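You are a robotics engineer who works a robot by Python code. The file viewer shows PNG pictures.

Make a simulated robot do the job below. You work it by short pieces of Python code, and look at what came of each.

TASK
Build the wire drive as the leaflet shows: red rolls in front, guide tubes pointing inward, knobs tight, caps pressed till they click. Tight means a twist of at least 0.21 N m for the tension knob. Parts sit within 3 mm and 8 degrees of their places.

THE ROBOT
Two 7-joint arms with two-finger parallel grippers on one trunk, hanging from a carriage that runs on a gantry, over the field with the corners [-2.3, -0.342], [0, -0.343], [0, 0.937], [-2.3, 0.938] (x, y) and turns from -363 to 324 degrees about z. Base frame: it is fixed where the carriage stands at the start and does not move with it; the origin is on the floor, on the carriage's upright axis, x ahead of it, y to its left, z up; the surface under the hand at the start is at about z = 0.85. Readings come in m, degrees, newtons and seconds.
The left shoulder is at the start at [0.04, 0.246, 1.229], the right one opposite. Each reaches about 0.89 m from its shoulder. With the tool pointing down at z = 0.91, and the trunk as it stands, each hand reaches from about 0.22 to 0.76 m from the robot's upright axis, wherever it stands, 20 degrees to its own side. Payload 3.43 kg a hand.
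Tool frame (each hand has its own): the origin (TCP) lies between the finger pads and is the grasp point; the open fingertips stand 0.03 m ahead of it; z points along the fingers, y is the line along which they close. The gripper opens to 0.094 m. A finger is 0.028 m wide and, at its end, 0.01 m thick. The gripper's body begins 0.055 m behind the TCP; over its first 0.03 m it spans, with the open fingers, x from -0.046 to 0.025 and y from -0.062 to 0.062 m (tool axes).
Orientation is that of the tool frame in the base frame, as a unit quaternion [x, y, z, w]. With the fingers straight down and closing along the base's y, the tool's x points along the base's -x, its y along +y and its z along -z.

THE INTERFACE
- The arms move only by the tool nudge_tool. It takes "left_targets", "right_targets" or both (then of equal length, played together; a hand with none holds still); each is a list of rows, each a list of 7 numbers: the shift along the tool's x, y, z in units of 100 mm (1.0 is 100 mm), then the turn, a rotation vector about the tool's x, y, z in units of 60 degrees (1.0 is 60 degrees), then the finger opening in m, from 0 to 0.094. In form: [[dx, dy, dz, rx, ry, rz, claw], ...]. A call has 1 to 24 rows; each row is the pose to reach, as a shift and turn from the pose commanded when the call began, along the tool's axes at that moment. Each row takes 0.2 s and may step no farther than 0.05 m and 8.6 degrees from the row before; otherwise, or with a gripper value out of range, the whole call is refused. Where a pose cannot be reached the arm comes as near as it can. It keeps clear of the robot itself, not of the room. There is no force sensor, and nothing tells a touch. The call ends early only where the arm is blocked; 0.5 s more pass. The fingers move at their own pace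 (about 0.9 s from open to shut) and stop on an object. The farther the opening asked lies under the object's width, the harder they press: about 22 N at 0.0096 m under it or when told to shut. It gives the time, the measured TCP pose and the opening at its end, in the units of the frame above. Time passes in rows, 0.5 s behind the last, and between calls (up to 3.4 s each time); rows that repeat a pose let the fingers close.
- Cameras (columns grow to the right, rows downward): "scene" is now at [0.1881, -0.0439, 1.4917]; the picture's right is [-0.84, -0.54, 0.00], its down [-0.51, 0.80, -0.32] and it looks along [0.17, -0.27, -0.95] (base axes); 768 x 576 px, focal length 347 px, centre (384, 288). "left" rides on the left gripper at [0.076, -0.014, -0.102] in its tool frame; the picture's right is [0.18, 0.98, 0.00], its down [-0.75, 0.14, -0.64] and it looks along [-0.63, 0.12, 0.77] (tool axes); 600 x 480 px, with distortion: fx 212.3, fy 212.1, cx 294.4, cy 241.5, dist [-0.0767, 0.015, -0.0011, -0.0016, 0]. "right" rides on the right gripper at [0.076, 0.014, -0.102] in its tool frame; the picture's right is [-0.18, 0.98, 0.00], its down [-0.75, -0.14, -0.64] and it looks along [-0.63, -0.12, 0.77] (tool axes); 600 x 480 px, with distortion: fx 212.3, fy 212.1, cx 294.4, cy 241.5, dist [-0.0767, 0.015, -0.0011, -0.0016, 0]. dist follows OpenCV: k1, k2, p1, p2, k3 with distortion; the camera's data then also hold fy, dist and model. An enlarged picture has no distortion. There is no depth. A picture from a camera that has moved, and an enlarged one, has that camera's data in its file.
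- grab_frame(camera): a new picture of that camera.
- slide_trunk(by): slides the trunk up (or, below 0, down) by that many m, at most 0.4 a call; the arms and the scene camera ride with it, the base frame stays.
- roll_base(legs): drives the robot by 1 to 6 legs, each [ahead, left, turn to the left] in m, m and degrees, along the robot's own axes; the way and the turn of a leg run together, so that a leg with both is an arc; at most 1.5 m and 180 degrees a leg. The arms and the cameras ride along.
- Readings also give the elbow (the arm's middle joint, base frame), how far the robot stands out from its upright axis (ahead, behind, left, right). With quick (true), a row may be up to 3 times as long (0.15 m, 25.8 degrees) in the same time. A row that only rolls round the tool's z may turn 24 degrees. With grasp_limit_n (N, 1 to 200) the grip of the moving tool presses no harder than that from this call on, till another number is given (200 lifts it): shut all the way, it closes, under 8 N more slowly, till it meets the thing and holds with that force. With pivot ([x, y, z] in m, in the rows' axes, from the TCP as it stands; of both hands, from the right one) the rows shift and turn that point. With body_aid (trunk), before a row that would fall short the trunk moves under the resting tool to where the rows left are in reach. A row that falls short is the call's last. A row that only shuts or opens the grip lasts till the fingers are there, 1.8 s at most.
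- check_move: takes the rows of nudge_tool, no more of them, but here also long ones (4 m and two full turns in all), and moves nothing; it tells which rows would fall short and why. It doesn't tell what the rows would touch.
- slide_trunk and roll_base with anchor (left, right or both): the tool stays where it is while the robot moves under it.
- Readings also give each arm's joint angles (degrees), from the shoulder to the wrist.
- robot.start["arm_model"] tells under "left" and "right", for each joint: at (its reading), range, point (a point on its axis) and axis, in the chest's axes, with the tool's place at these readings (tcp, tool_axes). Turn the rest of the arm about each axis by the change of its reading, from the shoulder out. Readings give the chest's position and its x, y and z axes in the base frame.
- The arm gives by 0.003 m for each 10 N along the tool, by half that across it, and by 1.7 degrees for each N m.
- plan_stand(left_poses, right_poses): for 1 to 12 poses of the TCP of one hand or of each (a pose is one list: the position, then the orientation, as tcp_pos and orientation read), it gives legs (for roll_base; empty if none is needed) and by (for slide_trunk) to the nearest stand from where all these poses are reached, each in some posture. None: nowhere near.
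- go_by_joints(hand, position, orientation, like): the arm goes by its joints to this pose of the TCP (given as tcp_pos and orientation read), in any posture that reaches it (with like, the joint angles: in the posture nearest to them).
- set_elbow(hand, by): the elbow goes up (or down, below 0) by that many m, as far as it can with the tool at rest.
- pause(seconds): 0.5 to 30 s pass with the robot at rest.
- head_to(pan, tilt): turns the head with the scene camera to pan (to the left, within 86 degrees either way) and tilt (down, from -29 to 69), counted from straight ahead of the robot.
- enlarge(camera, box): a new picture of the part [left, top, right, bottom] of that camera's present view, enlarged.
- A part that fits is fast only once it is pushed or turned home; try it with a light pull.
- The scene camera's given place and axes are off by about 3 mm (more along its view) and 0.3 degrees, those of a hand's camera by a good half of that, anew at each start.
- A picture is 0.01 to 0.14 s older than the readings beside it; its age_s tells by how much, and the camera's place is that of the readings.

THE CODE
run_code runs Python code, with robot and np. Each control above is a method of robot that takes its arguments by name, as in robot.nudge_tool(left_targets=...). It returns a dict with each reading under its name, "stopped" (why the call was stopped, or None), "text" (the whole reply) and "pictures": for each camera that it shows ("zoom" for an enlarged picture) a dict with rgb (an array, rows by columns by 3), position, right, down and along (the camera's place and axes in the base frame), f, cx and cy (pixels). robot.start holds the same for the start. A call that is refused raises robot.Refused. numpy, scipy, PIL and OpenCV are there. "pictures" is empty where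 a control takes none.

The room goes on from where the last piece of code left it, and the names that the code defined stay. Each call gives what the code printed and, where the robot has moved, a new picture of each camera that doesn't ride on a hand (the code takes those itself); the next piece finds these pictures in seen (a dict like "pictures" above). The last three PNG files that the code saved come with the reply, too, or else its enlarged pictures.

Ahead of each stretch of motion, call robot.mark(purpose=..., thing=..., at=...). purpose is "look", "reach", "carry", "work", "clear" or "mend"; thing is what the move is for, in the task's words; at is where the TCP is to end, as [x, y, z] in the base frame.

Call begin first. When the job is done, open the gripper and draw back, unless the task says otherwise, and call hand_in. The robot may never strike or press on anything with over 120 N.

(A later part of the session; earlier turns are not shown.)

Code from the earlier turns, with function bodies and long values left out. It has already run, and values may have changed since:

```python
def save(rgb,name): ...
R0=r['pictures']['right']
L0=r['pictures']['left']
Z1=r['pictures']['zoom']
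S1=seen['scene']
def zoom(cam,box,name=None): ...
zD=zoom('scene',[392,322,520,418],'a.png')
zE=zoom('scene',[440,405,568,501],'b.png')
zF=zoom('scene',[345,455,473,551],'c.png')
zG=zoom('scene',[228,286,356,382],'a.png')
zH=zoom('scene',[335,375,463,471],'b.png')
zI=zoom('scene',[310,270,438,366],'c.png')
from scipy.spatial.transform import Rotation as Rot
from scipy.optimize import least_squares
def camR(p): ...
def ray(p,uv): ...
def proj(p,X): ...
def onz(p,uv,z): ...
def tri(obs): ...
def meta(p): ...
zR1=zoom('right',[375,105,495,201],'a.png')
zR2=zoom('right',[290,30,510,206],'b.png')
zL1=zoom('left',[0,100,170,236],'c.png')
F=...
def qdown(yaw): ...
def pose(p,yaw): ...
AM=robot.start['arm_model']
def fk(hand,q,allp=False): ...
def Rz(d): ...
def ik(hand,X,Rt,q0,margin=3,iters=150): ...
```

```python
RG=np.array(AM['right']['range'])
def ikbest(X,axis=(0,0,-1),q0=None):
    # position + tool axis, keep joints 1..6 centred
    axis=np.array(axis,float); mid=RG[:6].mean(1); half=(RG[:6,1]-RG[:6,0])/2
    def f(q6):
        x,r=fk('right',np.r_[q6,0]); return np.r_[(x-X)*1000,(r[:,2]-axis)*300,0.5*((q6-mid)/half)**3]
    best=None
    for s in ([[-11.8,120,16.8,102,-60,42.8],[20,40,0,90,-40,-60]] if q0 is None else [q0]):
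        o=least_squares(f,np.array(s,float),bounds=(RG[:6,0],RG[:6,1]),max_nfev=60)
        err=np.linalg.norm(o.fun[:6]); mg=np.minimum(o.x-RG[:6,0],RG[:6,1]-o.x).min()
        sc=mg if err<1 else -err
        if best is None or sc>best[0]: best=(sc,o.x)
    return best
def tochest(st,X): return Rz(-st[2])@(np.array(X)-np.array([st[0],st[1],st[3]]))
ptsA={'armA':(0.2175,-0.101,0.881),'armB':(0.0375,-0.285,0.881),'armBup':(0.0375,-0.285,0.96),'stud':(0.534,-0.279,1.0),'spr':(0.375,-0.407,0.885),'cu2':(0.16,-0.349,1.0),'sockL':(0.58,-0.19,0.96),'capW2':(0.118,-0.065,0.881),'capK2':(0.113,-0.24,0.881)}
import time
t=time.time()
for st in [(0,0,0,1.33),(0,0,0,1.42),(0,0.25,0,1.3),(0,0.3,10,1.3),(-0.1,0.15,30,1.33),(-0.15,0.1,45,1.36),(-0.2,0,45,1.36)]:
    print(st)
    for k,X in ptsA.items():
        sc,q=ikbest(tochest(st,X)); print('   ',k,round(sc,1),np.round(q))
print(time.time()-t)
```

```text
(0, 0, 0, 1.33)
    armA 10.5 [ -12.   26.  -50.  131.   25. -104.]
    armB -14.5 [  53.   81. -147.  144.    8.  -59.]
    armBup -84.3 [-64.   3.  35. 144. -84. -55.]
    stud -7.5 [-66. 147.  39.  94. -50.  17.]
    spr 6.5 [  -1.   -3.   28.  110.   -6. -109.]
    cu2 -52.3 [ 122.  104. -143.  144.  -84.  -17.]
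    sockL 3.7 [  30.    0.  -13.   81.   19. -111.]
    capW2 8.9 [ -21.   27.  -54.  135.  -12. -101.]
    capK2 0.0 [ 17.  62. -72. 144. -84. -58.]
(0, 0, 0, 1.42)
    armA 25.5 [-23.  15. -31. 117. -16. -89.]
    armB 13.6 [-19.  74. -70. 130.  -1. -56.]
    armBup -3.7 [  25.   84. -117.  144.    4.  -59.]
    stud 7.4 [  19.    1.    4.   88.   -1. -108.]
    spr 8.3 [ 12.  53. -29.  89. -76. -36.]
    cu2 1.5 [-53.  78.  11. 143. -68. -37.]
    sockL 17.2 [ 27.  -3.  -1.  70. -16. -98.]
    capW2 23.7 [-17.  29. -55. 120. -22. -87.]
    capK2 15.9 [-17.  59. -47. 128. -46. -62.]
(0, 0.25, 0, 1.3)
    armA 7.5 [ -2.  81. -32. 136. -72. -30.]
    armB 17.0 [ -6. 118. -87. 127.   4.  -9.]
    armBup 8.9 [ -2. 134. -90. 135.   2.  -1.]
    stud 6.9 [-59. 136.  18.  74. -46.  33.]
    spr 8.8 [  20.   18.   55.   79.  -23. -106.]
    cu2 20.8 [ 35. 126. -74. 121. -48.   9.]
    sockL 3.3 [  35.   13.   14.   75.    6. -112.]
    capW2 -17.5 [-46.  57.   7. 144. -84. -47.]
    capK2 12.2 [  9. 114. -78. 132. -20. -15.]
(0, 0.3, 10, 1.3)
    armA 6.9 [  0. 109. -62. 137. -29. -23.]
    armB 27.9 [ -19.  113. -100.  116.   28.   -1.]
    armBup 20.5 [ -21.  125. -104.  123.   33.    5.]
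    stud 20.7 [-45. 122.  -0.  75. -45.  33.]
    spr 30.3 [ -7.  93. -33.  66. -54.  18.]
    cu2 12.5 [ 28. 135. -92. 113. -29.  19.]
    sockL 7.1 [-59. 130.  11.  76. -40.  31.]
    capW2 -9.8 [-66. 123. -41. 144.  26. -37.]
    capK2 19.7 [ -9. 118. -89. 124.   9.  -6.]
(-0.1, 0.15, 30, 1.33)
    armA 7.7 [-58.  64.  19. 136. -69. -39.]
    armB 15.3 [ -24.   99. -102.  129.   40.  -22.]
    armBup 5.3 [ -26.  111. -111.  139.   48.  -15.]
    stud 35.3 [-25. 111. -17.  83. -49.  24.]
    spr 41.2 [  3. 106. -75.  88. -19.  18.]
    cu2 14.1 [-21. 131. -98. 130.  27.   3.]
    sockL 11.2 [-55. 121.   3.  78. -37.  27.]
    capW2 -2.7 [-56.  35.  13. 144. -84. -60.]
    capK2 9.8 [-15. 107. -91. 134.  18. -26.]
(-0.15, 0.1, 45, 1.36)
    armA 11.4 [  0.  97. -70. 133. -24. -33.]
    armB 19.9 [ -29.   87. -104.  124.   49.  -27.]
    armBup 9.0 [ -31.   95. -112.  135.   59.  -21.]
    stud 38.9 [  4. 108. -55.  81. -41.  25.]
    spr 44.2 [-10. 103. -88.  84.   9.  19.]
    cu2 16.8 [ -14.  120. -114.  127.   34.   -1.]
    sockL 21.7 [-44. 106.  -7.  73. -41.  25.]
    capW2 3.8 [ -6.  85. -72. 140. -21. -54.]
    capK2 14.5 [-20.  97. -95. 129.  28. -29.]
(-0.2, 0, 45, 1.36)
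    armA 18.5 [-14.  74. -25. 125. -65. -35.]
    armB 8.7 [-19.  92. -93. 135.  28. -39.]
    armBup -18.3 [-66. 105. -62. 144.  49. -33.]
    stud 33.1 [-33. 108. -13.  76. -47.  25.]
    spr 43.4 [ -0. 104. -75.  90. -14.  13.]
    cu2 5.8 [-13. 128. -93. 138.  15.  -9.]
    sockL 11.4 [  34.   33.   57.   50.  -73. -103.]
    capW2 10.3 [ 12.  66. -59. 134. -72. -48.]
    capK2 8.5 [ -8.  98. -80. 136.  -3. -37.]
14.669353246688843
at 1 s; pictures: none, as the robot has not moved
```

```python
_m=AM['right']; _A=np.array(_m['axis']);_A/=np.linalg.norm(_A,axis=1)[:,None];_P=np.array(_m['point']);_at=np.array(_m['at'])
_K=[np.array([[0,-a[2],a[1]],[a[2],0,-a[0]],[-a[1],a[0],0]]) for a in _A];_K2=[k@k for k in _K]
def fkr(q):
    R=np.eye(3);t=np.zeros(3);P=np.zeros((7,3));A=np.zeros((7,3));th=np.radians(q-_at)
    for i in range(7):
        P[i]=R@_P[i]+t;A[i]=R@_A[i]
        Ri=np.eye(3)+np.sin(th[i])*_K[i]+(1-np.cos(th[i]))*_K2[i]
        t=R@(_P[i]-Ri@_P[i])+t;R=R@Ri
    return R@np.array(_m['tcp'])+t,R@np.array(_m['tool_axes']).T,P,A
def track(q,X,axis=np.array([0,0,-1.]),n=8):
    mid=RG.mean(1);half=(RG[:,1]-RG[:,0])/2
    for it in range(n):
        x,r,P,A=fkr(q)
        e=np.r_[X-x,0.3*(r[:,:2].T@np.cross(r[:,2],axis))]
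        J=np.vstack([np.cross(A,x-P).T,0.3*r[:,:2].T@A.T])[:,:6]
        Jp=J.T@np.linalg.inv(J@J.T+1e-5*np.eye(5))
        u=((q-mid)/half)[:6]
        dq=np.degrees(Jp@e)+(np.eye(6)-Jp@J)@(-6*u**5)
        m=np.abs(dq).max()
        if m>8:dq*=8/m
        q=q.copy();q[:6]=np.clip(q[:6]+dq,RG[:6,0],RG[:6,1])
    x,r,P,A=fkr(q)
    return q,np.linalg.norm(X-x),P
def tour(st,wps,q0,verbose=False):
    q=np.array(q0,float);x=fkr(q)[0];worst=99;me=0
    for w in wps:
        X=tochest(st,w);n=max(1,int(np.linalg.norm(X-x)/0.03))
        for i in range(1,n+1):
            q,e,P=track(q,x+(X-x)*i/n);mg=np.minimum(q-RG[:,0],RG[:,1]-q)[:6].min();me=max(me,e)
            if w is not wps[0]: worst=min(worst,mg)
        x=X
        if verbose: print('   ',w,np.round(q[:6]),round(e*1000,1),'elbow',np.round(Rz(st[2])@P[3]+[st[0],st[1],st[3]],2))
    return round(worst,1),round(me*1000,1)
q0=np.array(robot.start['right_joint angles'])
wA=[(0.3,-0.2,1.05),(0.2175,-0.101,0.94),(0.2175,-0.101,0.881),(0.2175,-0.101,0.94),(0.35,-0.2,1.03),(0.534,-0.247,1.03),(0.534,-0.247,0.94),(0.534,-0.247,1.02),(0.35,-0.25,1.02),(0.0375,-0.285,0.95),(0.0375,-0.285,0.881),(0.0375,-0.285,0.95),(0.35,-0.25,1.02),(0.47,-0.247,0.94),(0.375,-0.407,0.885),(0.534,-0.279,1.03),(0.16,-0.349,1.02),(0.58,-0.19,1.04),(0.58,-0.19,0.96)]
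for st in [(0,0,0,1.42),(-0.04,0.116,0,1.40),(0,0.2,0,1.38),(0,0.29,15,1.36),(-0.05,0.2,15,1.38),(-0.1,0.2,30,1.38),(-0.1,0.1,20,1.40),(-0.15,0.15,45,1.38),(-0.2,0.1,60,1.38)]:
    print(st,tour(st,wA,q0))
tour((-0.05,0.2,15,1.38),wA,q0,True)
```

```text
(0, 0, 0, 1.42) (np.float64(0.0), np.float64(312.1))
(-0.04, 0.116, 0, 1.4) (np.float64(0.0), np.float64(193.1))
(0, 0.2, 0, 1.38) (np.float64(0.0), np.float64(132.1))
(0, 0.29, 15, 1.36) (np.float64(0.0), np.float64(18.5))
(-0.05, 0.2, 15, 1.38) (np.float64(0.0), np.float64(10.2))
(-0.1, 0.2, 30, 1.38) (np.float64(0.0), np.float64(4.2))
(-0.1, 0.1, 20, 1.4) (np.float64(0.0), np.float64(158.3))
(-0.15, 0.15, 45, 1.38) (np.float64(7.5), np.float64(0.0))
(-0.2, 0.1, 60, 1.38) (np.float64(9.0), np.float64(0.0))
    (0.3, -0.2, 1.05) [  9. 116. -45. 133. -48.  -2.] 0.0 elbow [ 0.13 -0.33  1.51]
    (0.2175, -0.101, 0.94) [ -1.  89. -47. 137. -54. -34.] 0.0 elbow [ 0.16 -0.35  1.35]
    (0.2175, -0.101, 0.881) [ -3.  81. -50. 128. -48. -37.] 0.0 elbow [ 0.15 -0.34  1.3 ]
    (0.2175, -0.101, 0.94) [  0.  89. -48. 137. -54. -34.] 0.0 elbow [ 0.16 -0.35  1.35]
    (0.35, -0.2, 1.03) [  6. 104. -35. 123. -58.  -3.] 0.0 elbow [ 0.16 -0.34  1.45]
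    (0.534, -0.247, 1.03) [ 61.  71. -64.  71. -84.  -8.] 5.9 elbow [ 0.26 -0.29  1.32]
    (0.534, -0.247, 0.94) [ 61.  67. -79.  65. -70.  -3.] 0.0 elbow [ 0.27 -0.28  1.31]
    (0.534, -0.247, 1.02) [ 73.  72. -84.  73. -79.  -2.] 0.0 elbow [ 0.26 -0.3   1.34]
    (0.35, -0.25, 1.02) [ 59. 101. -83. 115. -67.  -4.] 0.0 elbow [ 0.11 -0.36  1.4 ]
    (0.0375, -0.285, 0.95) [  18.  116. -120.  130.    9.  -15.] 0.0 elbow [ 0.08 -0.35  1.49]
    (0.0375, -0.285, 0.881) [   6.  101. -112.  120.   16.  -19.] 0.0 elbow [ 0.12 -0.36  1.41]
    (0.0375, -0.285, 0.95) [  -4.  112. -106.  130.   19.  -16.] 0.0 elbow [ 0.13 -0.34  1.48]
    (0.35, -0.25, 1.02) [ -0. 111. -40. 117. -46.   3.] 0.0 elbow [ 0.16 -0.33  1.48]
    (0.47, -0.247, 0.94) [ 21.  71. -32.  81. -77. -16.] 0.0 elbow [ 0.2  -0.31  1.27]
    (0.375, -0.407, 0.885) [  4.  86. -47.  72. -48.   8.] 0.0 elbow [ 0.16 -0.35  1.34]
    (0.534, -0.279, 1.03) [ 61.  72. -64.  66. -84.  -7.] 3.2 elbow [ 0.25 -0.3   1.33]
    (0.16, -0.349, 1.02) [ 36. 129. -98. 124. -30.   2.] 0.0 elbow [ 0.01 -0.33  1.53]
    (0.58, -0.19, 1.04) [ 78.  61. -85.  65. -83.  -3.] 0.0 elbow [ 0.3  -0.25  1.34]
    (0.58, -0.19, 0.96) [ 74.  58. -93.  59. -71.   1.] 0.0 elbow [ 0.31 -0.24  1.32]
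at 1 s; pictures: none, as the robot has not moved
```

```python
wA2=[(0.3,-0.15,1.1)]+wA[1:]
for st in [(-0.2,0.1,60,1.38),(-0.2,0.1,60,1.41),(-0.2,0.12,65,1.38),(-0.18,0.12,65,1.40),(-0.2,0.15,65,1.36),(-0.2,0.1,70,1.39)]:
    print(st,tour(st,wA2,q0))
tour((-0.19,0.11,62,1.39),wA2,q0,True)
wB=[(0.5,-0.2,1.03),(0.485,-0.357,0.882),(0.5,-0.145,0.95),(0.5,-0.2,1.05),(0.847,-0.135,0.96),(0.847,-0.135,0.882),(0.828,-0.314,0.96),(0.828,-0.314,0.882),(0.47,-0.17,1.05),(0.90,-0.206,0.882)]
for st in [(0,-0.1,65,1.23),(0,-0.1,70,1.2),(0,-0.05,70,1.2),(0,0,70,1.23)]:
    print(st,tour(st,wB,q0))
tour((0,-0.1,70,1.2),wB,q0,True)
zJ=zoom('scene',[140,225,268,321],'a.png')
zK=zoom('scene',[175,285,303,381],'b.png')
zM=zoom('scene',[368,480,496,576],'c.png')
```

```text
(-0.2, 0.1, 60, 1.38) (np.float64(3.4), np.float64(0.0))
(-0.2, 0.1, 60, 1.41) (np.float64(8.6), np.float64(0.0))
(-0.2, 0.12, 65, 1.38) (np.float64(0.0), np.float64(41.2))
(-0.18, 0.12, 65, 1.4) (np.float64(2.4), np.float64(34.8))
(-0.2, 0.15, 65, 1.36) (np.float64(0.0), np.float64(72.7))
(-0.2, 0.1, 70, 1.39) (np.float64(0.5), np.float64(56.5))
    (0.3, -0.15, 1.1) [ 49. 147. -99. 134. -44.   5.] 15.9 elbow [ 0.14 -0.25  1.56]
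    (0.2175, -0.101, 0.94) [  28.  112. -119.  133.   -1.  -23.] 0.0 elbow [ 0.3  -0.18  1.47]
    (0.2175, -0.101, 0.881) [  21.   99. -116.  124.    5.  -25.] 0.0 elbow [ 0.33 -0.15  1.41]
    (0.2175, -0.101, 0.94) [  16.  110. -110.  133.    3.  -23.] 0.0 elbow [ 0.32 -0.16  1.47]
    (0.35, -0.2, 1.03) [  -3.  126. -101.  117.   11.    9.] 0.0 elbow [ 0.3  -0.1   1.57]
    (0.534, -0.247, 1.03) [ -6. 113. -91.  77.   9.  36.] 0.0 elbow [ 0.34 -0.11  1.49]
    (0.534, -0.247, 0.94) [ -7. 100. -89.  67.   7.  33.] 0.0 elbow [ 0.35 -0.13  1.42]
    (0.534, -0.247, 1.02) [ -8. 111. -91.  76.  10.  35.] 0.0 elbow [ 0.34 -0.11  1.48]
    (0.35, -0.25, 1.02) [ -10.  120. -106.  110.   24.   12.] 0.0 elbow [ 0.33 -0.1   1.53]
    (0.0375, -0.285, 0.95) [ -42.   76. -110.  116.   70.  -21.] 0.0 elbow [ 0.29 -0.19  1.31]
    (0.0375, -0.285, 0.881) [ -38.   70. -105.  107.   60.  -24.] 0.0 elbow [ 0.28 -0.2   1.28]
    (0.0375, -0.285, 0.95) [ -44.   76. -108.  117.   70.  -21.] 0.0 elbow [ 0.29 -0.2   1.32]
    (0.35, -0.25, 1.02) [ -25.  118. -100.  109.   34.   10.] 0.0 elbow [ 0.35 -0.07  1.51]
    (0.47, -0.247, 0.94) [-19. 104. -87.  81.  18.  22.] 0.0 elbow [ 0.35 -0.11  1.44]
    (0.375, -0.407, 0.885) [ -35.   79. -104.   53.   51.   15.] 0.0 elbow [ 0.31 -0.18  1.32]
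    (0.534, -0.279, 1.03) [-21. 109. -93.  70.  30.  35.] 0.0 elbow [ 0.35 -0.1   1.47]
    (0.16, -0.349, 1.02) [ -38.   92. -121.  109.   70.   -5.] 0.0 elbow [ 0.34 -0.15  1.39]
    (0.58, -0.19, 1.04) [-20. 114. -75.  73.   7.  39.] 0.0 elbow [ 0.35 -0.08  1.49]
    (0.58, -0.19, 0.96) [-20. 101. -66.  65.  -5.  36.] 0.0 elbow [ 0.36 -0.11  1.42]
(0, -0.1, 65, 1.23) (np.float64(0.0), np.float64(55.9))
(0, -0.1, 70, 1.2) (np.float64(0.0), np.float64(64.7))
(0, -0.05, 70, 1.2) (np.float64(0.0), np.float64(142.0))
(0, 0, 70, 1.23) (np.float64(0.0), np.float64(103.7))
    (0.5, -0.2, 1.03) [ 62. 147. -63. 144. -76.  23.] 17.1 elbow [ 0.36 -0.44  1.34]
    (0.485, -0.357, 0.882) [  37.  147. -117.  132.  -21.    5.] 11.6 elbow [ 0.38 -0.38  1.41]
    (0.5, -0.145, 0.95) [ 23. 144. -66. 144. -36.   8.] 21.4 elbow [ 0.42 -0.31  1.44]
    (0.5, -0.2, 1.05) [ 62. 147. -59. 144. -78.  27.] 22.0 elbow [ 0.36 -0.43  1.34]
    (0.847, -0.135, 0.96) [-13. 113. -33.  63. -56.  41.] 0.0 elbow [ 0.56 -0.21  1.31]
    (0.847, -0.135, 0.882) [-24. 107. -27.  61. -48.  37.] 0.0 elbow [ 0.57 -0.2   1.27]
    (0.828, -0.314, 0.96) [ 15. 117. -76.  65. -42.  46.] 0.0 elbow [ 0.53 -0.28  1.33]
    (0.828, -0.314, 0.882) [ 19. 109. -82.  62. -36.  42.] 0.0 elbow [ 0.55 -0.28  1.28]
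    (0.47, -0.17, 1.05) [ 63. 147. -52. 144. -79.  30.] 47.3 elbow [ 0.36 -0.44  1.34]
    (0.9, -0.206, 0.882) [-51. 106. -22.  41. -29.  56.] 0.0 elbow [ 0.58 -0.18  1.23]
at 1 s; pictures: a.png, b.png, c.png
```

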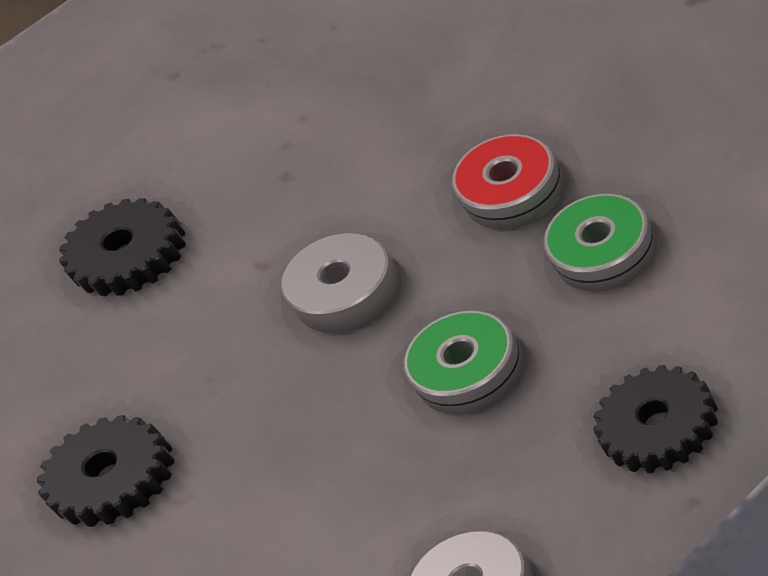

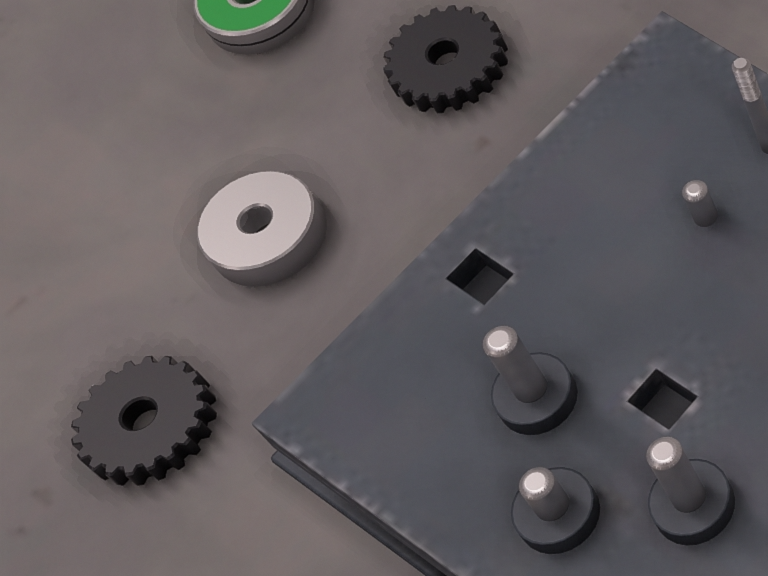

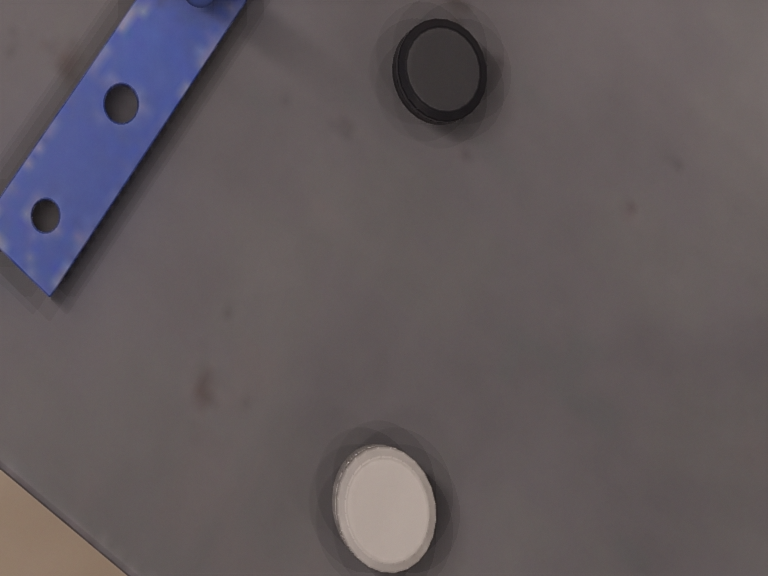

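```python
for st in [(-0.2,0.1,55,1.41),(-0.2,0.1,50,1.41),(-0.18,0.12,55,1.40)]:
    print(st,tour(st,wA2,q0))
robot.mark(purpose='reach',thing='blue arm',at=[0.2175,-0.101,0.96])
r=robot.slide_trunk(by=0.18)
th=55.;v=Rz(-th/2)@np.array([-0.2,0.1,0])/np.sinc(th/360)
r=robot.roll_base(legs=[[float(v[0]),float(v[1]),th]])
print(r['text'])
r=robot.head_to(pan=-86,tilt=52)
print(r['text'])
```

```text
(-0.2, 0.1, 55, 1.41) (np.float64(1.6), np.float64(0.0))
(-0.2, 0.1, 50, 1.41) (np.float64(0.0), np.float64(61.2))
(-0.18, 0.12, 55, 1.4) (np.float64(7.6), np.float64(0.0))
time: 6.9
left_tcp_pos: [-0.1897, 0.7531, 1.4271]
left_orientation: [-0.462, 0.887, 0.0, 0.0]
left_finger_gap: 0.0939
left_joint angles: [139.2, -6.9, 127.9, 70.4, 84.0, 54.9, -139.3]
left_elbow: [-0.2241, 0.455, 1.6521]
right_tcp_pos: [0.411, 0.1812, 1.3772]
right_orientation: [-0.461, 0.887, 0.001, 0.0]
right_finger_gap: 0.0943
right_joint angles: [-11.8, 135.1, 16.8, 102.0, -78.9, 42.8, 118.1]
right_elbow: [0.2659, -0.0816, 1.6436]
trunk travel left (down, up): [-0.562, 0.219]
robot x, y, heading: [-0.1985, 0.0945, 54.9]
stands out: [0.595, 0.094, 0.48, 0.56]
chest position: [-0.1959, 0.0968, 1.4083]
chest axes: [[0.575, 0.8181, 0.0001], [-0.8181, 0.575, -0.0001], [-0.0001, 0.0, 1.0]]
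head pan, tilt: [-57.0, 55.0]
time: 8.2
left_tcp_pos: [-0.1915, 0.7541, 1.4261]
left_orientation: [-0.462, 0.887, 0.0, 0.0]
left_finger_gap: 0.0939
left_joint angles: [139.2, -6.9, 127.9, 70.4, 84.0, 54.9, -139.2]
left_elbow: [-0.2241, 0.455, 1.6521]
right_tcp_pos: [0.4106, 0.1815, 1.3772]
right_orientation: [-0.461, 0.887, 0.001, 0.0]
right_finger_gap: 0.0943
right_joint angles: [-11.8, 135.1, 16.8, 102.0, -78.9, 42.8, 118.1]
right_elbow: [0.2659, -0.0816, 1.6436]
trunk travel left (down, up): [-0.562, 0.219]
robot x, y, heading: [-0.1987, 0.0945, 54.9]
stands out: [0.595, 0.094, 0.48, 0.56]
chest position: [-0.1962, 0.0969, 1.4083]
chest axes: [[0.5747, 0.8183, 0.0], [-0.8183, 0.5747, 0.0], [0.0, 0.0, 1.0]]
head pan, tilt: [-85.9, 52.0]
at 8 s; pictures: scene
```

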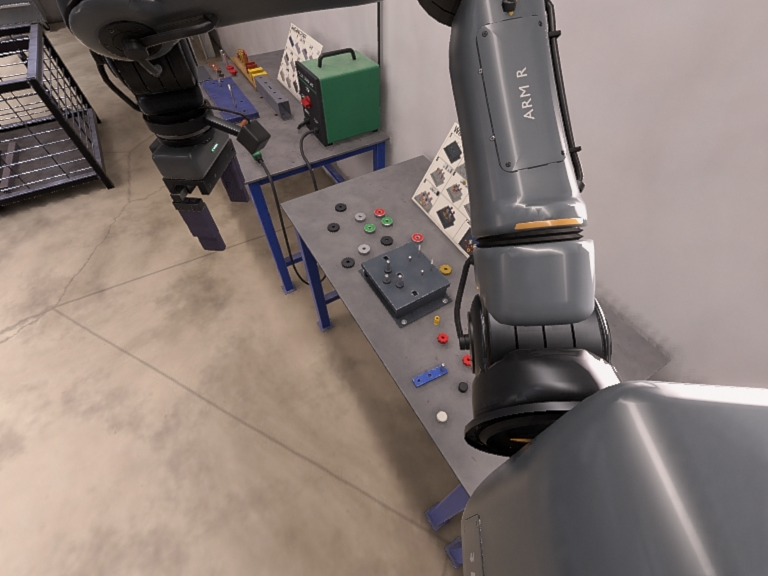

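```python
S2=seen['scene']
zN=zoom('scene',[345,230,473,326],'a.png')
zO=zoom('scene',[385,310,513,406],'b.png')
ST=(-0.1962,0.0969,54.9,1.4083)
def yawranges(st,wps,q0):
    q=np.array(q0,float);x=fkr(q)[0];last=None
    for w in wps:
        X=tochest(st,w);n=max(1,int(np.linalg.norm(X-x)/0.03))
        for i in range(1,n+1):
            q,e,P=track(q,x+(X-x)*i/n)
            qq=q.copy();qq[6]=0;R=Rz(st[2])@fkr(qq)[1];psi=np.degrees(np.arctan2(-R[1,0],-R[0,0]))
            if last is None: psi%=360
            else: psi=last+(psi-last+180)%360-180
            last=psi
        x=X;print(w,np.round(q[:6]),round(e*1000,1),'psi range',round(psi-172),round(psi+172))
yawranges(ST,[(0.2175,-0.101,0.96)]+wA[2:],q0)
```

```text
(0.2175, -0.101, 0.96) [ 12. 108. -90. 134. -13. -25.] 0.0 psi range -22 322
(0.2175, -0.101, 0.881) [  7.  95. -89. 121.  -9. -26.] 0.0 psi range -23 321
(0.2175, -0.101, 0.94) [  6. 105. -87. 131. -11. -25.] 0.0 psi range -22 322
(0.35, -0.2, 1.03) [  4. 124. -85. 117.  -8.   7.] 0.0 psi range -25 319
(0.534, -0.247, 1.03) [ -0. 109. -70.  75. -23.  33.] 0.0 psi range -33 311
(0.534, -0.247, 0.94) [ -2.  94. -65.  63. -26.  29.] 0.0 psi range -39 305
(0.534, -0.247, 1.02) [ -1. 107. -69.  74. -23.  32.] 0.0 psi range -33 311
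(0.35, -0.25, 1.02) [  4. 122. -93. 111.  -1.  10.] 0.0 psi range -29 315
(0.0375, -0.285, 0.95) [ -31.   85. -110.  122.   58.  -23.] 0.0 psi range -56 288
(0.0375, -0.285, 0.881) [ -30.   78. -103.  112.   48.  -26.] 0.0 psi range -49 295
(0.0375, -0.285, 0.95) [ -35.   85. -106.  122.   57.  -23.] 0.0 psi range -56 288
(0.35, -0.25, 1.02) [-18. 122. -85. 111.  14.  10.] 0.0 psi range -22 322
(0.47, -0.247, 0.94) [-14. 103. -69.  81.  -7.  22.] 0.0 psi range -25 319
(0.375, -0.407, 0.885) [-22.  87. -95.  63.  29.  22.] 0.0 psi range -15 329
(0.534, -0.279, 1.03) [-13. 110. -71.  72.  -7.  37.] 0.0 psi range -25 319
(0.16, -0.349, 1.02) [ -21.  106. -119.  116.   48.   -2.] 0.0 psi range -41 303
(0.58, -0.19, 1.04) [-24. 109. -44.  69. -25.  36.] 0.0 psi range -29 315
(0.58, -0.19, 0.96) [-60. 100.  -8.  59. -26.  34.] 0.0 psi range -31 313
at 8 s; pictures: a.png, b.png
```

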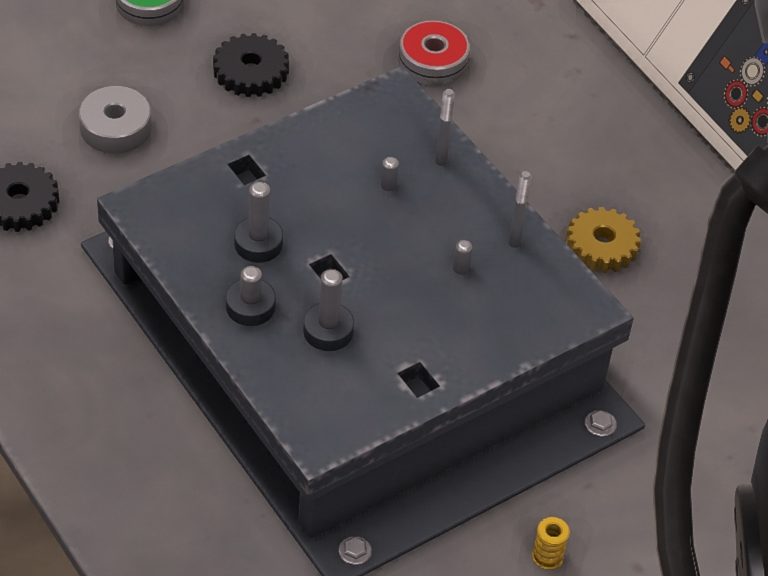

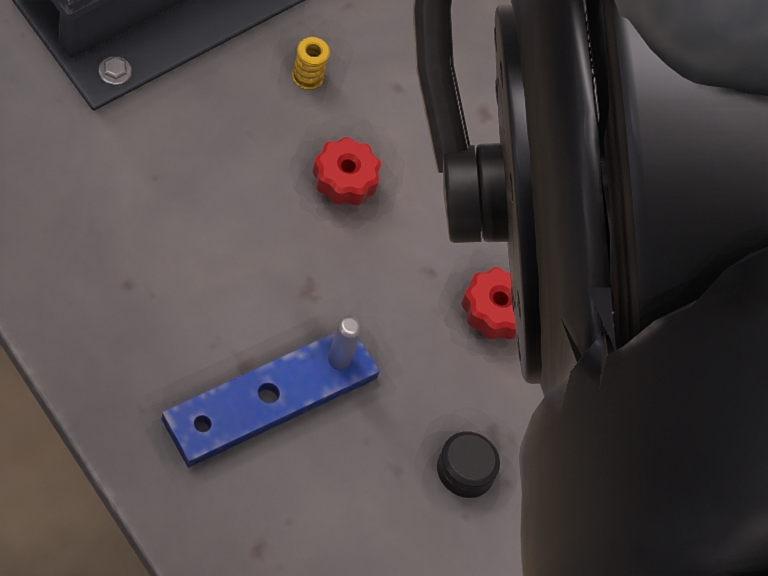

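```python
R0m=Rot.from_quat([0,1,0,0]).as_matrix()
def Ryaw(psi,tilt=None):
    R=Rz(psi)@R0m
    if tilt is not None: R=Rot.from_rotvec(np.radians(tilt)).as_matrix()@R
    return R
class C: pass
C.P=np.array([0.4108,0.1813,1.3772]);C.psi=54.92;C.tilt=np.zeros(3);C.g=0.094;C.last=None
LOG=[]
def state(): return np.r_[C.P,C.psi,C.tilt,C.g]
def W(p=None,psi=None,g=None,tilt=None,v=None): return dict(p=p,psi=psi,g=g,tilt=tilt,v=v)
def plan(wps,vmax=0.04,wmax=8.3,smooth=1.0):
    S=[state()];T=[0.]
    for w in wps:
        s=S[-1].copy()
        if w['p'] is not None: s[:3]=w['p']
        if w['psi'] is not None: s[3]=w['psi']
        if w['tilt'] is not None: s[4:7]=w['tilt']
        if w['g'] is not None: s[7]=w['g']
        d=s-S[-1]
        T.append(T[-1]+max(np.linalg.norm(d[:3])/(w['v'] or vmax),np.linalg.norm(d[3:7])/wmax,1e-3));S.append(s)
    S=np.array(S);T=np.array(T)
    n=int(np.ceil(T[-1]+smooth));Tt=n-smooth
    T=T*Tt/T[-1]
    out=[]
    for i in range(1,n+1):
        ts=np.linspace(i-smooth,i,9)
        out.append([np.interp(ts,T,S[:,k]).mean() for k in range(8)])
    out[-1]=S[-1]
    return np.array(out)
def torows(states):
    Rc=Ryaw(C.psi,C.tilt);rows=[]
    for s in states:
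        d=Rc.T@(s[:3]-C.P)*10
        rv=Rot.from_matrix(Rc.T@Ryaw(s[3],s[4:7])).as_rotvec()
        rows.append(np.r_[d,np.degrees(rv)/60,np.clip(s[7],0,0.094)].tolist())
    return rows
def rd(r):
    p=np.array(r['right_tcp_pos']);R=Rot.from_quat(r['right_orientation']).as_matrix()
    return p,R
def play(states,verbose=True,**kw):
    states=np.array(states);k=int(np.ceil(len(states)/24))
    for ch in np.array_split(states,k):
        r=robot.nudge_tool(right_targets=torows(ch),**kw)
        s=ch[-1];C.P=s[:3].copy();C.psi=s[3];C.tilt=s[4:7].copy();C.g=s[7];C.last=r
        p,R=rd(r);e=Rot.from_matrix(R@Ryaw(C.psi,C.tilt).T).as_rotvec()
        LOG.append((r['time'],state(),p,R,r['right_finger_gap']))
        if verbose: print('t',r['time'],'rows',len(ch),'cmd',C.P,round(C.psi,1),'err mm',np.round((p-C.P)*1000,1),'deg',np.round(np.degrees(e),2),'gap',r['right_finger_gap'],'q',np.round(r['right_joint angles']),'trunk',r['chest position'][2])
        if r['stopped']:
            print('STOPPED',r['stopped'],r['text']);raise RuntimeError('stopped')
    return r
def check(states):
    states=np.array(states);idx=np.unique(np.round(np.linspace(0,len(states)-1,min(24,len(states)))).astype(int))
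    r=robot.check_move(right_targets=torows(states[idx]));return r['text']
def go(*wps,vmax=0.04,smooth=1.0,**kw): return play(plan(wps,vmax,smooth=smooth),**kw)
PICS={}
def shot(name,box=None,cam='right',show=True):
    if box is None: p=robot.grab_frame(camera=cam)['pictures'][cam]
    else: p=robot.enlarge(camera=cam,box=[int(round(b)) for b in box])['pictures']['zoom']
    p=dict(p);p['cmd']=state();p['cam']=cam;p['stop']=len(LOG)
    if C.last is not None: p['read']=rd(C.last)
    PICS[name]=p
    if show: save(p['rgb'],name+'.png')
    return p
st=plan([W([0.30,0.0,1.10],72,0.07),W([0.2175,-0.101,0.96],84.5,0.05)],vmax=0.045)
print(len(st));print(check(st))
```

```text
14
every row is in reach
at 8 s; pictures: scene
```

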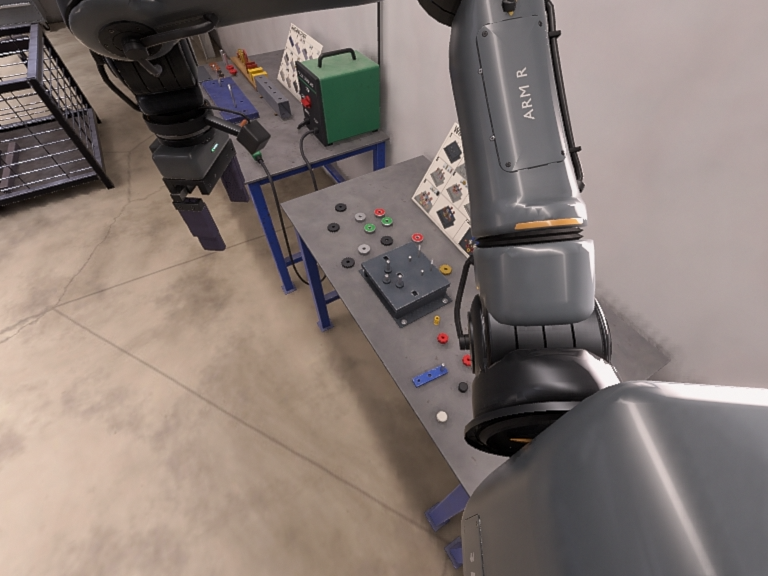

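```python
robot.mark(purpose='reach',thing='blue arm',at=[0.2175,-0.101,0.882])
r=play(st)
p=shot('a1_full');print(meta(p))
p=shot('a1_z',[200,60,400,220])
```

```text
t 12.2 rows 14 cmd [ 0.2175 -0.101   0.96  ] 84.5 err mm [ 1.3 -1.8  1.2] deg [ 0.08  0.08 -0.18] gap 0.055 q [ 10. 108. -89. 134. -12. -24.  66.] trunk 1.4093
{'position': array([ 0.1981, -0.177 ,  1.0664]), 'right': array([-0.9606,  0.2779,  0.0023]), 'down': array([0.2145, 0.7361, 0.642 ]), 'along': array([ 0.1767,  0.6172, -0.7666]), 'f': 212.3, 'cx': 294.4, 'cy': 241.5, 'fy': 212.1, 'dist': array([-0.0767,  0.015 , -0.0011, -0.0016,  0.    ]), 'model': 'radial', 'age_s': 0.115, 'cmd': array([ 0.2175, -0.101 ,  0.96  , 84.5   ,  0.    ,  0.    ,  0.    ,  0.05  ]), 'cam': 'right', 'stop': 1, 'read': (array([ 0.2188, -0.1028,  0.9612]), array([[-0.0989, -0.9951, -0.0013],
       [-0.9951,  0.0989,  0.0015],
       [-0.0013,  0.0015, -1.    ]]))}
at 12 s; pictures: scene, a1_full.png, a1_z.png
```

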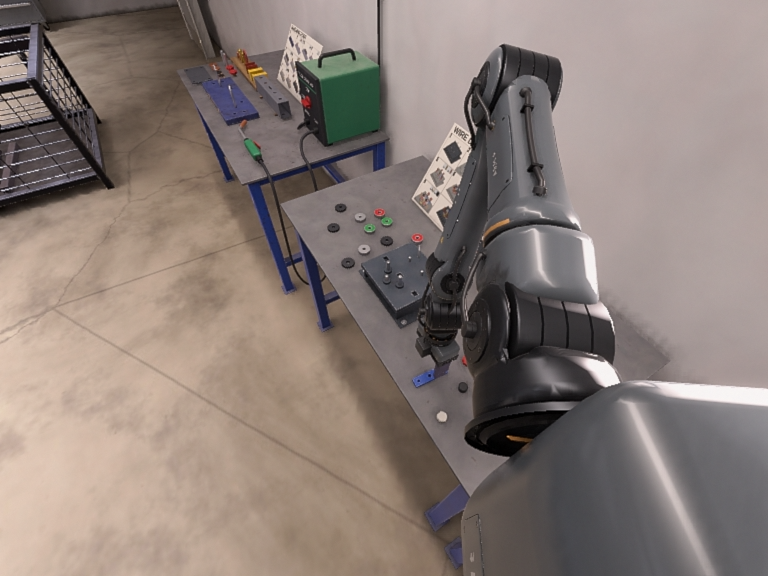

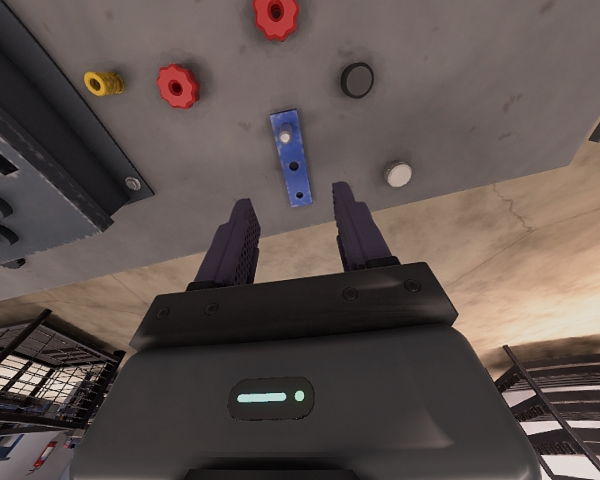

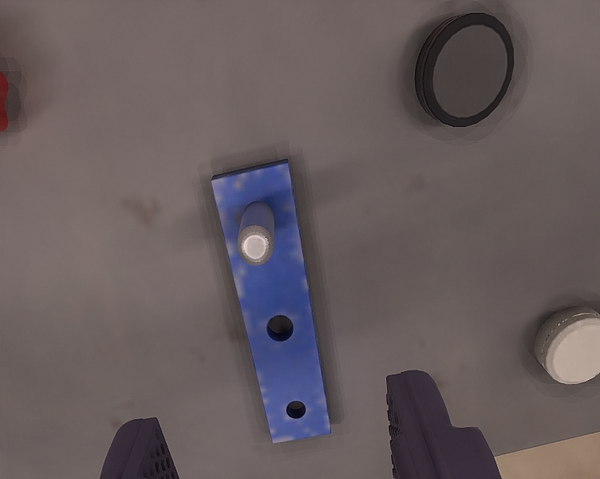

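```python
p=shot('a1_z2',[225,100,365,212])
p=shot('a1_z3',[70,50,220,210])
p=shot('a1_z4',[150,160,430,330])
```

```text
at 12 s; pictures: a1_z2.png, a1_z3.png, a1_z4.png
```

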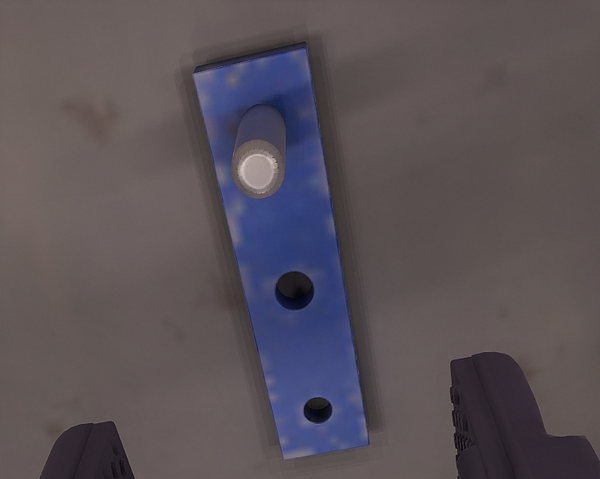

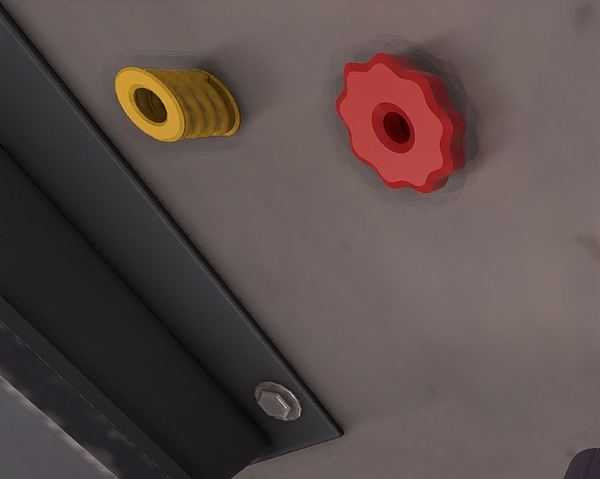

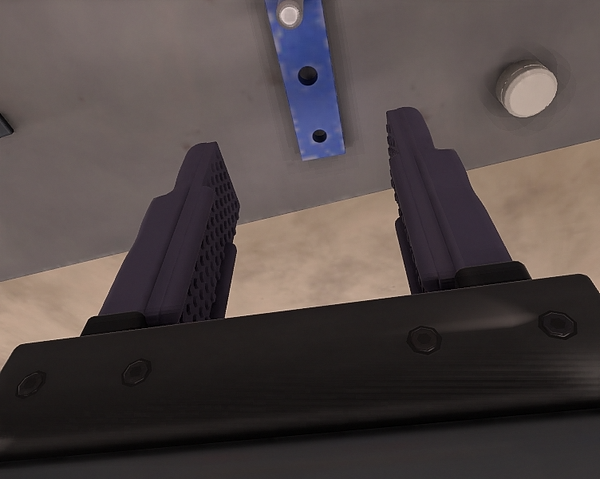

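```python
OBS=[]  # (point, picture, uv, sigma px)
for n,p,cam,stop in [('Z1',Z1,'scene','s0'),('zD',zD,'scene','s1'),('zE',zE,'scene','s1'),('zF',zF,'scene','s1'),('zG',zG,'scene','s1'),('zH',zH,'scene','s1'),('zI',zI,'scene','s1'),('zJ',zJ,'scene','s1'),('zK',zK,'scene','s1'),('zM',zM,'scene','s1'),
   ('zN',zN,'scene','s2'),('zO',zO,'scene','s2'),('zR1',zR1,'right','r0'),('zR2',zR2,'right','r0'),('zL1',zL1,'left','l0')]:
    p=dict(p);p['cam']=cam;p['stop']=stop;PICS[n]=p
def ob(pic,**pts):
    for k,uv in pts.items(): OBS.append((k,pic,np.array(uv,float)))
for k,(a,b) in F.items(): ob('zG',**{k:a});ob('zR1',**{k:b})
ob('zN',studL=(448,93),studR=(525,175),pivL=(391,162),pivR=(464,245),shL=(260,187),shR=(331,276),mot=(251,272),gearY=(604,234),spr2=(553,530),boltF=(355,549),boltB=(601,421),g2=(251,59),grey1=(115,111),red2=(435,44),g1=(18,190),
   C1=(331,254),C2=(350,274),C4=(309,263),L1=(248,154),L2=(266,174),L3=(245,186),L4=(227,165),plateB=(644,425))
ob('zI',gearY=(227,224),spr1=(553,250),plateB=(388,498),boltB=(327,519));ob('zR2',gearY=(139,333),spr1=(63,186),spr2=(378,38),plateB=(212,151),boltB=(242,164),boltF=(476,111),plateF=(509,82))
ob('zH',spr2=(178,118),knob1=(294,286),knob2=(581,406))
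ob('zO',spr2=(314,50),knob1=(348,164),knob2=(501,296),boltF=(115,68),plateF=(95,107),Apin=(349,326),Ah1=(269,393),Ah2=(202,423),Ac3=(162,413),Ac4=(188,460),Ac2=(379,373))
ob('zF',Apin=(343,121),Ah1=(259,253),Ah2=(183,365),Ac1=(332,68),Ac2=(401,127),Ac3=(118,377),Ac4=(188,446))
ob('a1_z2',Apin=(257,171),Ah1=(294,290),Ah2=(318,410),Ac1=(192,73),Ac2=(305,48),Ac3=(283,460),Ac4=(369,444))
ob('a1_z3',spr2=(150,105),knob1=(393,128),boltF=(273,404),plateF=(342,434))
ob('zK',g1=(138,413),grey1=(254,218),g2=(442,52));ob('zJ',g3=(99,463),g4=(117,240),grey2=(334,271),red1=(502,170),g2=(652,411))
ob('zL1',g1=(279,161),grey1=(176,176),g2=(37,149),red1=(82,318),grey2=(193,349),g3=(340,372),g4=(297,438))
ob('Z1',red2=(468,130),gearY=(641,234),spr2=(695,477))
CAL={c:np.zeros(6) for c in ('scene','right','left')}
def corr(p,c=None,d=None):
    c=CAL[p['cam']] if c is None else c
    R=camR(p).T;u,s,vt=np.linalg.svd(R);R=u@vt
    pos=np.array(p['position'])+R@c[:3];R=R@Rot.from_rotvec(c[3:]).as_matrix()
    if d is not None: pos=pos+d[:3];R=Rot.from_rotvec(d[3:]).as_matrix()@R
    q=dict(p);q['position']=pos;q['right'],q['down'],q['along']=R.T;return q
def BA(verbose=True):
    from collections import Counter
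    cnt={}
    for k,pic,uv in OBS: cnt.setdefault(k,set()).add((PICS[pic]['cam'],PICS[pic]['stop']))
    names=[k for k in cnt if len(cnt[k])>1];obs=[o for o in OBS if o[0] in names]
    stops=sorted({(PICS[o[1]]['cam'],str(PICS[o[1]]['stop'])) for o in obs});cams=['scene','right','left']
    X0=np.array([tri([(PICS[o[1]],o[2]) for o in obs if o[0]==k])[0] for k in names])
    pics=sorted({o[1] for o in obs});byp={pc:([names.index(o[0]) for o in obs if o[1]==pc],np.array([o[2] for o in obs if o[1]==pc])) for pc in pics}
    sc=np.array([[.003,.003,.004,.005,.005,.005],[.0015,.0015,.002,.003,.003,.003],[.0015,.0015,.002,.003,.003,.003]]);sd=np.array([.0006]*3+[.001]*3)
    def un(x): return x[:18].reshape(3,6),x[18:18+6*len(stops)].reshape(-1,6),x[18+6*len(stops):].reshape(-1,3)
    def f(x):
        c,d,X=un(x);res=[]
        for pc in pics:
            p=PICS[pc];i=cams.index(p['cam']);j=stops.index((p['cam'],str(p['stop'])))
            q=corr(p,c[i]*sc[i],d[j]*sd);res.append(((proj(q,X[byp[pc][0]]/1000)-byp[pc][1])/1.0).ravel())
        return np.concatenate(res+[c.ravel(),d.ravel()])
    o=least_squares(f,np.r_[np.zeros(18+6*len(stops)),X0.ravel()*1000],loss='soft_l1',f_scale=2)
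    c,d,X=un(o.x);cov=np.linalg.inv(o.jac.T@o.jac);sg=np.sqrt(np.diag(cov));cs,ds,Xs=un(sg)
    for i,cn in enumerate(cams):
        CAL[cn]=c[i]*sc[i]
        if verbose: print(cn,'mm',np.round(CAL[cn][:3]*1000,2),'+-',np.round(cs[i,:3]*sc[i,:3]*1000,2),'deg',np.round(np.degrees(CAL[cn][3:]),2),'+-',np.round(np.degrees(cs[i,3:]*sc[i,3:]),2))
    global PT,DST
    PT={k:X[i]/1000 for i,k in enumerate(names)};DST={s:d[j]*sd for j,s in enumerate(stops)}
    if verbose:
        for s in stops: print(s,np.round(DST[s][:3]*1000,2),np.round(np.degrees(DST[s][3:]),2))
        for i,k in enumerate(names): print(k,PT[k],np.round(Xs[i],2))
    i=0
    for pc in pics:
        n=len(byp[pc][0]);e=np.linalg.norm(o.fun[i:i+2*n].reshape(-1,2),axis=1);i+=2*n
        if verbose: print(pc,'rms',round(float(np.sqrt((e**2).mean())),2),[(names[byp[pc][0][j]],round(float(e[j]),1)) for j in range(n) if e[j]>2.5])
BA()
```

```text
scene mm [-0.22 -0.41  0.8 ] +- [1.61 1.54 1.67] deg [ 0.03  0.13 -0.23] +- [0.1  0.11 0.13]
right mm [ 2.78 -0.31  0.77] +- [1.02 1.1  1.39] deg [-0.02 -0.03  0.27] +- [0.12 0.12 0.13]
left mm [-0.2   0.07 -0.41] +- [1.4  1.35 1.78] deg [ 0.01 -0.05 -0.04] +- [0.15 0.15 0.13]
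('left', 'l0') [-0.01 -0.03  0.03] [-0.01 -0.   -0.  ]
('right', '1') [-0.18 -0.11 -0.03] [-0.   -0.   -0.01]
('right', 'r0') [ 0.19  0.16 -0.06] [ 0.01 -0.01 -0.01]
('scene', 's0') [-0.23  0.1  -0.06] [0.01 0.02 0.  ]
('scene', 's1') [ 0.29 -0.13  0.13] [-0.01 -0.01 -0.02]
('scene', 's2') [-0.06  0.01 -0.02] [-0.   -0.01  0.02]
studL [ 0.5321 -0.2786  0.9643] [1.43 1.08 1.87]
studR [ 0.4683 -0.2791  0.9643] [1.25 0.98 1.84]
pivL [ 0.5318 -0.2469  0.9321] [1.43 1.08 1.9 ]
pivR [ 0.4682 -0.2471  0.932 ] [1.27 0.99 1.86]
shL [ 0.5321 -0.1699  0.9557] [1.46 1.11 1.82]
shR [ 0.468  -0.1699  0.9553] [1.31 1.02 1.79]
mot [ 0.5002 -0.1459  0.9398] [1.4  1.09 1.82]
C1 [ 0.5084 -0.1974  0.9148] [1.4  1.07 1.89]
C2 [ 0.4914 -0.1974  0.9148] [1.36 1.05 1.89]
C3 [ 0.4914 -0.1844  0.9148] [1.37 1.06 1.9 ]
C4 [ 0.5082 -0.1845  0.9156] [1.4  1.07 1.87]
L1 [ 0.5859 -0.1972  0.9154] [1.61 1.19 1.95]
L2 [ 0.5697 -0.1973  0.915 ] [1.55 1.16 1.93]
L3 [ 0.5697 -0.1841  0.9145] [1.57 1.17 1.93]
L4 [ 0.5862 -0.184   0.915 ] [1.6  1.19 1.95]
studLb [ 0.5328 -0.2786  0.9144] [1.45 1.1  2.01]
studRb [ 0.4685 -0.2788  0.9143] [1.26 0.99 1.95]
gearY [ 0.4828 -0.355   0.8632] [1.38 1.15 2.25]
spr2 [ 0.3393 -0.2146  0.8761] [1.06 0.88 1.84]
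boltF [ 0.3863 -0.136   0.8606] [1.23 0.99 1.86]
boltB [ 0.387  -0.2814  0.8599] [1.14 0.94 2.06]
g2 [ 0.6921 -0.2628  0.8616] [2.23 1.59 2.52]
grey1 [ 0.6919 -0.1743  0.8662] [2.12 1.49 2.37]
red2 [ 0.6471 -0.3587  0.8637] [6.64 4.99 8.24]
g1 [ 0.6695 -0.1025  0.8622] [1.98 1.41 2.26]
plateB [ 0.3758 -0.3007  0.8553] [1.1  0.94 2.07]
spr1 [ 0.3743 -0.4042  0.8755] [1.07 1.04 2.29]
plateF [ 0.3751 -0.1172  0.8556] [1.26 1.03 1.89]
knob1 [ 0.283  -0.1931  0.8742] [1.01 0.88 2.  ]
knob2 [ 0.1967 -0.21    0.8753] [0.88 0.96 2.26]
Apin [ 0.2131 -0.138   0.8935] [0.94 0.9  1.84]
Ah1 [ 0.2162 -0.1033  0.8605] [0.98 0.95 1.83]
Ah2 [ 0.2193 -0.0714  0.8608] [1.03 1.   1.8 ]
Ac3 [ 0.2321 -0.0598  0.8608] [1.05 1.02 1.81]
Ac4 [ 0.2087 -0.0576  0.8606] [1.03 1.02 1.79]
Ac2 [ 0.2    -0.1497  0.8598] [0.92 0.89 1.96]
Ac1 [ 0.2235 -0.152   0.8599] [0.95 0.89 2.22]
g3 [ 0.8444 -0.1348  0.8628] [2.83 1.77 2.66]
g4 [ 0.9285 -0.205   0.863 ] [3.42 2.08 2.92]
grey2 [ 0.8399 -0.2405  0.8672] [2.89 1.93 2.72]
red1 [ 0.8256 -0.3125  0.8665] [2.93 2.08 2.81]
Z1 rms 0.44 []
a1_z2 rms 0.68 []
a1_z3 rms 1.0 []
zF rms 0.75 []
zG rms 0.62 []
zH rms 0.24 []
zI rms 0.53 []
zJ rms 0.23 []
zK rms 0.43 []
zL1 rms 0.11 []
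zN rms 0.92 []
zO rms 0.79 []
zR1 rms 0.71 []
zR2 rms 0.75 []
at 12 s; pictures: none, as the robot has not moved
```

```python
cpos=np.array([0.076,0.014,-0.102])
p=PICS['a1_z2'];pr,Rr=p['read']
print('cam in tool by reading',Rr.T@(p['position']-pr),'\n',Rr.T@camR(p).T)
# nominal camera axes in tool frame
r0p=np.array(robot.start['right_tcp_pos']);print(R0m.T@(R0['position']-r0p),'\n',R0m.T@camR(R0).T)
def toolcam(p,cal=True):
    q=dict(p);q['position']=CT_p.copy();q['right'],q['down'],q['along']=CT_R.T
    return corr(q) if cal else q
a=np.radians(10.5);b=np.radians(40)
al=np.array([-np.sin(b)*np.cos(a),-np.sin(b)*np.sin(a),np.cos(b)]);ri=np.array([-np.sin(a),np.cos(a),0]);CT_R=np.array([ri,np.cross(al,ri),al]).T;CT_p=cpos.copy();print(CT_R)
for cal in (False,True):
    q=toolcam(PICS['a1_z2'],cal);print(cal,q['position'],onz(q,(113,422),0.03),onz(q,(450,361),0.03))
    q=toolcam(PICS['a1_z4'],cal)
    for uv in [(32,384),(136,371),(425,340),(558,324)]:
        d=ray(q,uv);print('   ',q['position']+d*(0.025-q['position'][0])/d[0])
p=shot('a1_f1',[205,185,285,249]);p=shot('a1_f2',[310,168,390,232])
print(robot.grab_frame(camera='right').keys())
```

```text
cam in tool by reading [ 0.0757  0.0134 -0.1053] 
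 [[-0.1815 -0.7546 -0.6306]
 [ 0.9834 -0.1397 -0.1159]
 [-0.0006 -0.6412  0.7673]]
[ 0.0781  0.0129 -0.1045] 
 [[-0.1818 -0.7528 -0.6326]
 [ 0.9834 -0.1393 -0.1167]
 [-0.0003 -0.6433  0.7657]]
[[-0.1822 -0.7532 -0.632 ]
 [ 0.9833 -0.1396 -0.1171]
 [ 0.     -0.6428  0.766 ]]
False [ 0.076  0.014 -0.102] [ 0.0115 -0.0297  0.03  ] [0.0121 0.0275 0.03  ]
    [ 0.025  -0.0378 -0.0668]
    [ 0.025  -0.0212 -0.0665]
    [ 0.025   0.0205 -0.0665]
    [ 0.025   0.0377 -0.0663]
True [ 0.0752  0.0167 -0.1012] [ 0.0112 -0.0267  0.03  ] [0.0115 0.0302 0.03  ]
    [ 0.025  -0.0346 -0.0663]
    [ 0.025  -0.0181 -0.0661]
    [ 0.025   0.023  -0.0664]
    [ 0.025   0.0399 -0.0662]
dict_keys(['stopped', 'text', 'taken', 'pictures'])
at 12 s; pictures: a1_f1.png, a1_f2.png
```

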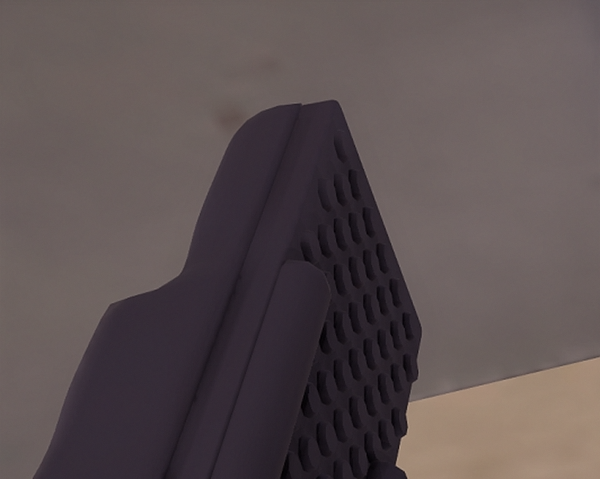

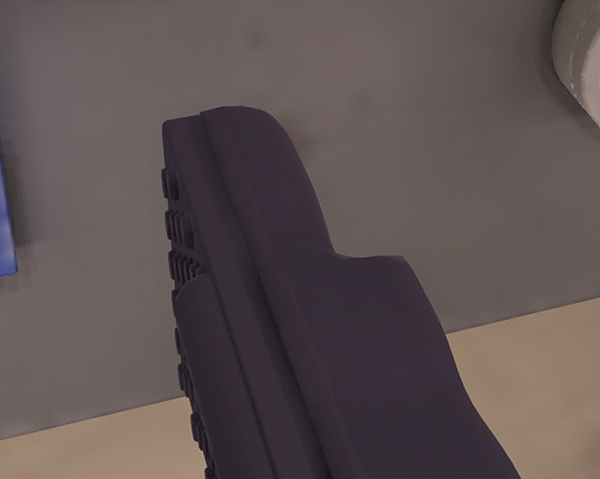

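```python
l0p=np.array(robot.start['left_tcp_pos']);print('left',R0m.T@(L0['position']-l0p))
for cal in (False,True):
    q=toolcam(PICS['a1_f1'],cal);print('tip near/far',onz(q,(338,100),0.03),onz(q,(421,330),0.03))
    q=toolcam(PICS['a1_z4'],cal);print('body edge',[onz(q,uv,-0.055) for uv in [(20,345),(300,309),(582,275)]])
    q=toolcam(dict(R0,cam='right'),cal);print('open',onz(q,(224,204),0.03),onz(q,(362,178),0.03))
r=C.last
x,Rt,_,_=fkr(np.array(r['right_joint angles']));ch=np.array(r['chest axes']).T
print('fk',ch@x+r['chest position'],r['right_tcp_pos'],C.P)
print(robot.grab_frame(camera='right')['text'])
s=shot('a1_s',[385,310,513,406],cam='scene')
```

```text
left [ 0.0771 -0.0139 -0.1042]
tip near/far [ 0.0117 -0.0295  0.03  ] [-0.0157 -0.0295  0.03  ]
body edge [array([ 0.0203, -0.0495, -0.055 ]), array([ 0.0209,  0.0023, -0.055 ]), array([ 0.0208,  0.0467, -0.055 ])]
open [ 0.0105 -0.0491  0.03  ] [0.0125 0.0474 0.03  ]
tip near/far [ 0.0114 -0.0265  0.03  ] [-0.0158 -0.0265  0.03  ]
body edge [array([ 0.0208, -0.0457, -0.055 ]), array([ 0.021 ,  0.0051, -0.055 ]), array([ 0.0207,  0.0488, -0.055 ])]
open [ 0.0103 -0.0459  0.03  ] [0.0118 0.05   0.03  ]
fk [ 0.2178 -0.1022  0.9601] [0.2188, -0.1028, 0.9612] [ 0.2175 -0.101   0.96  ]
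taken
at 12 s; pictures: a1_s.png
```

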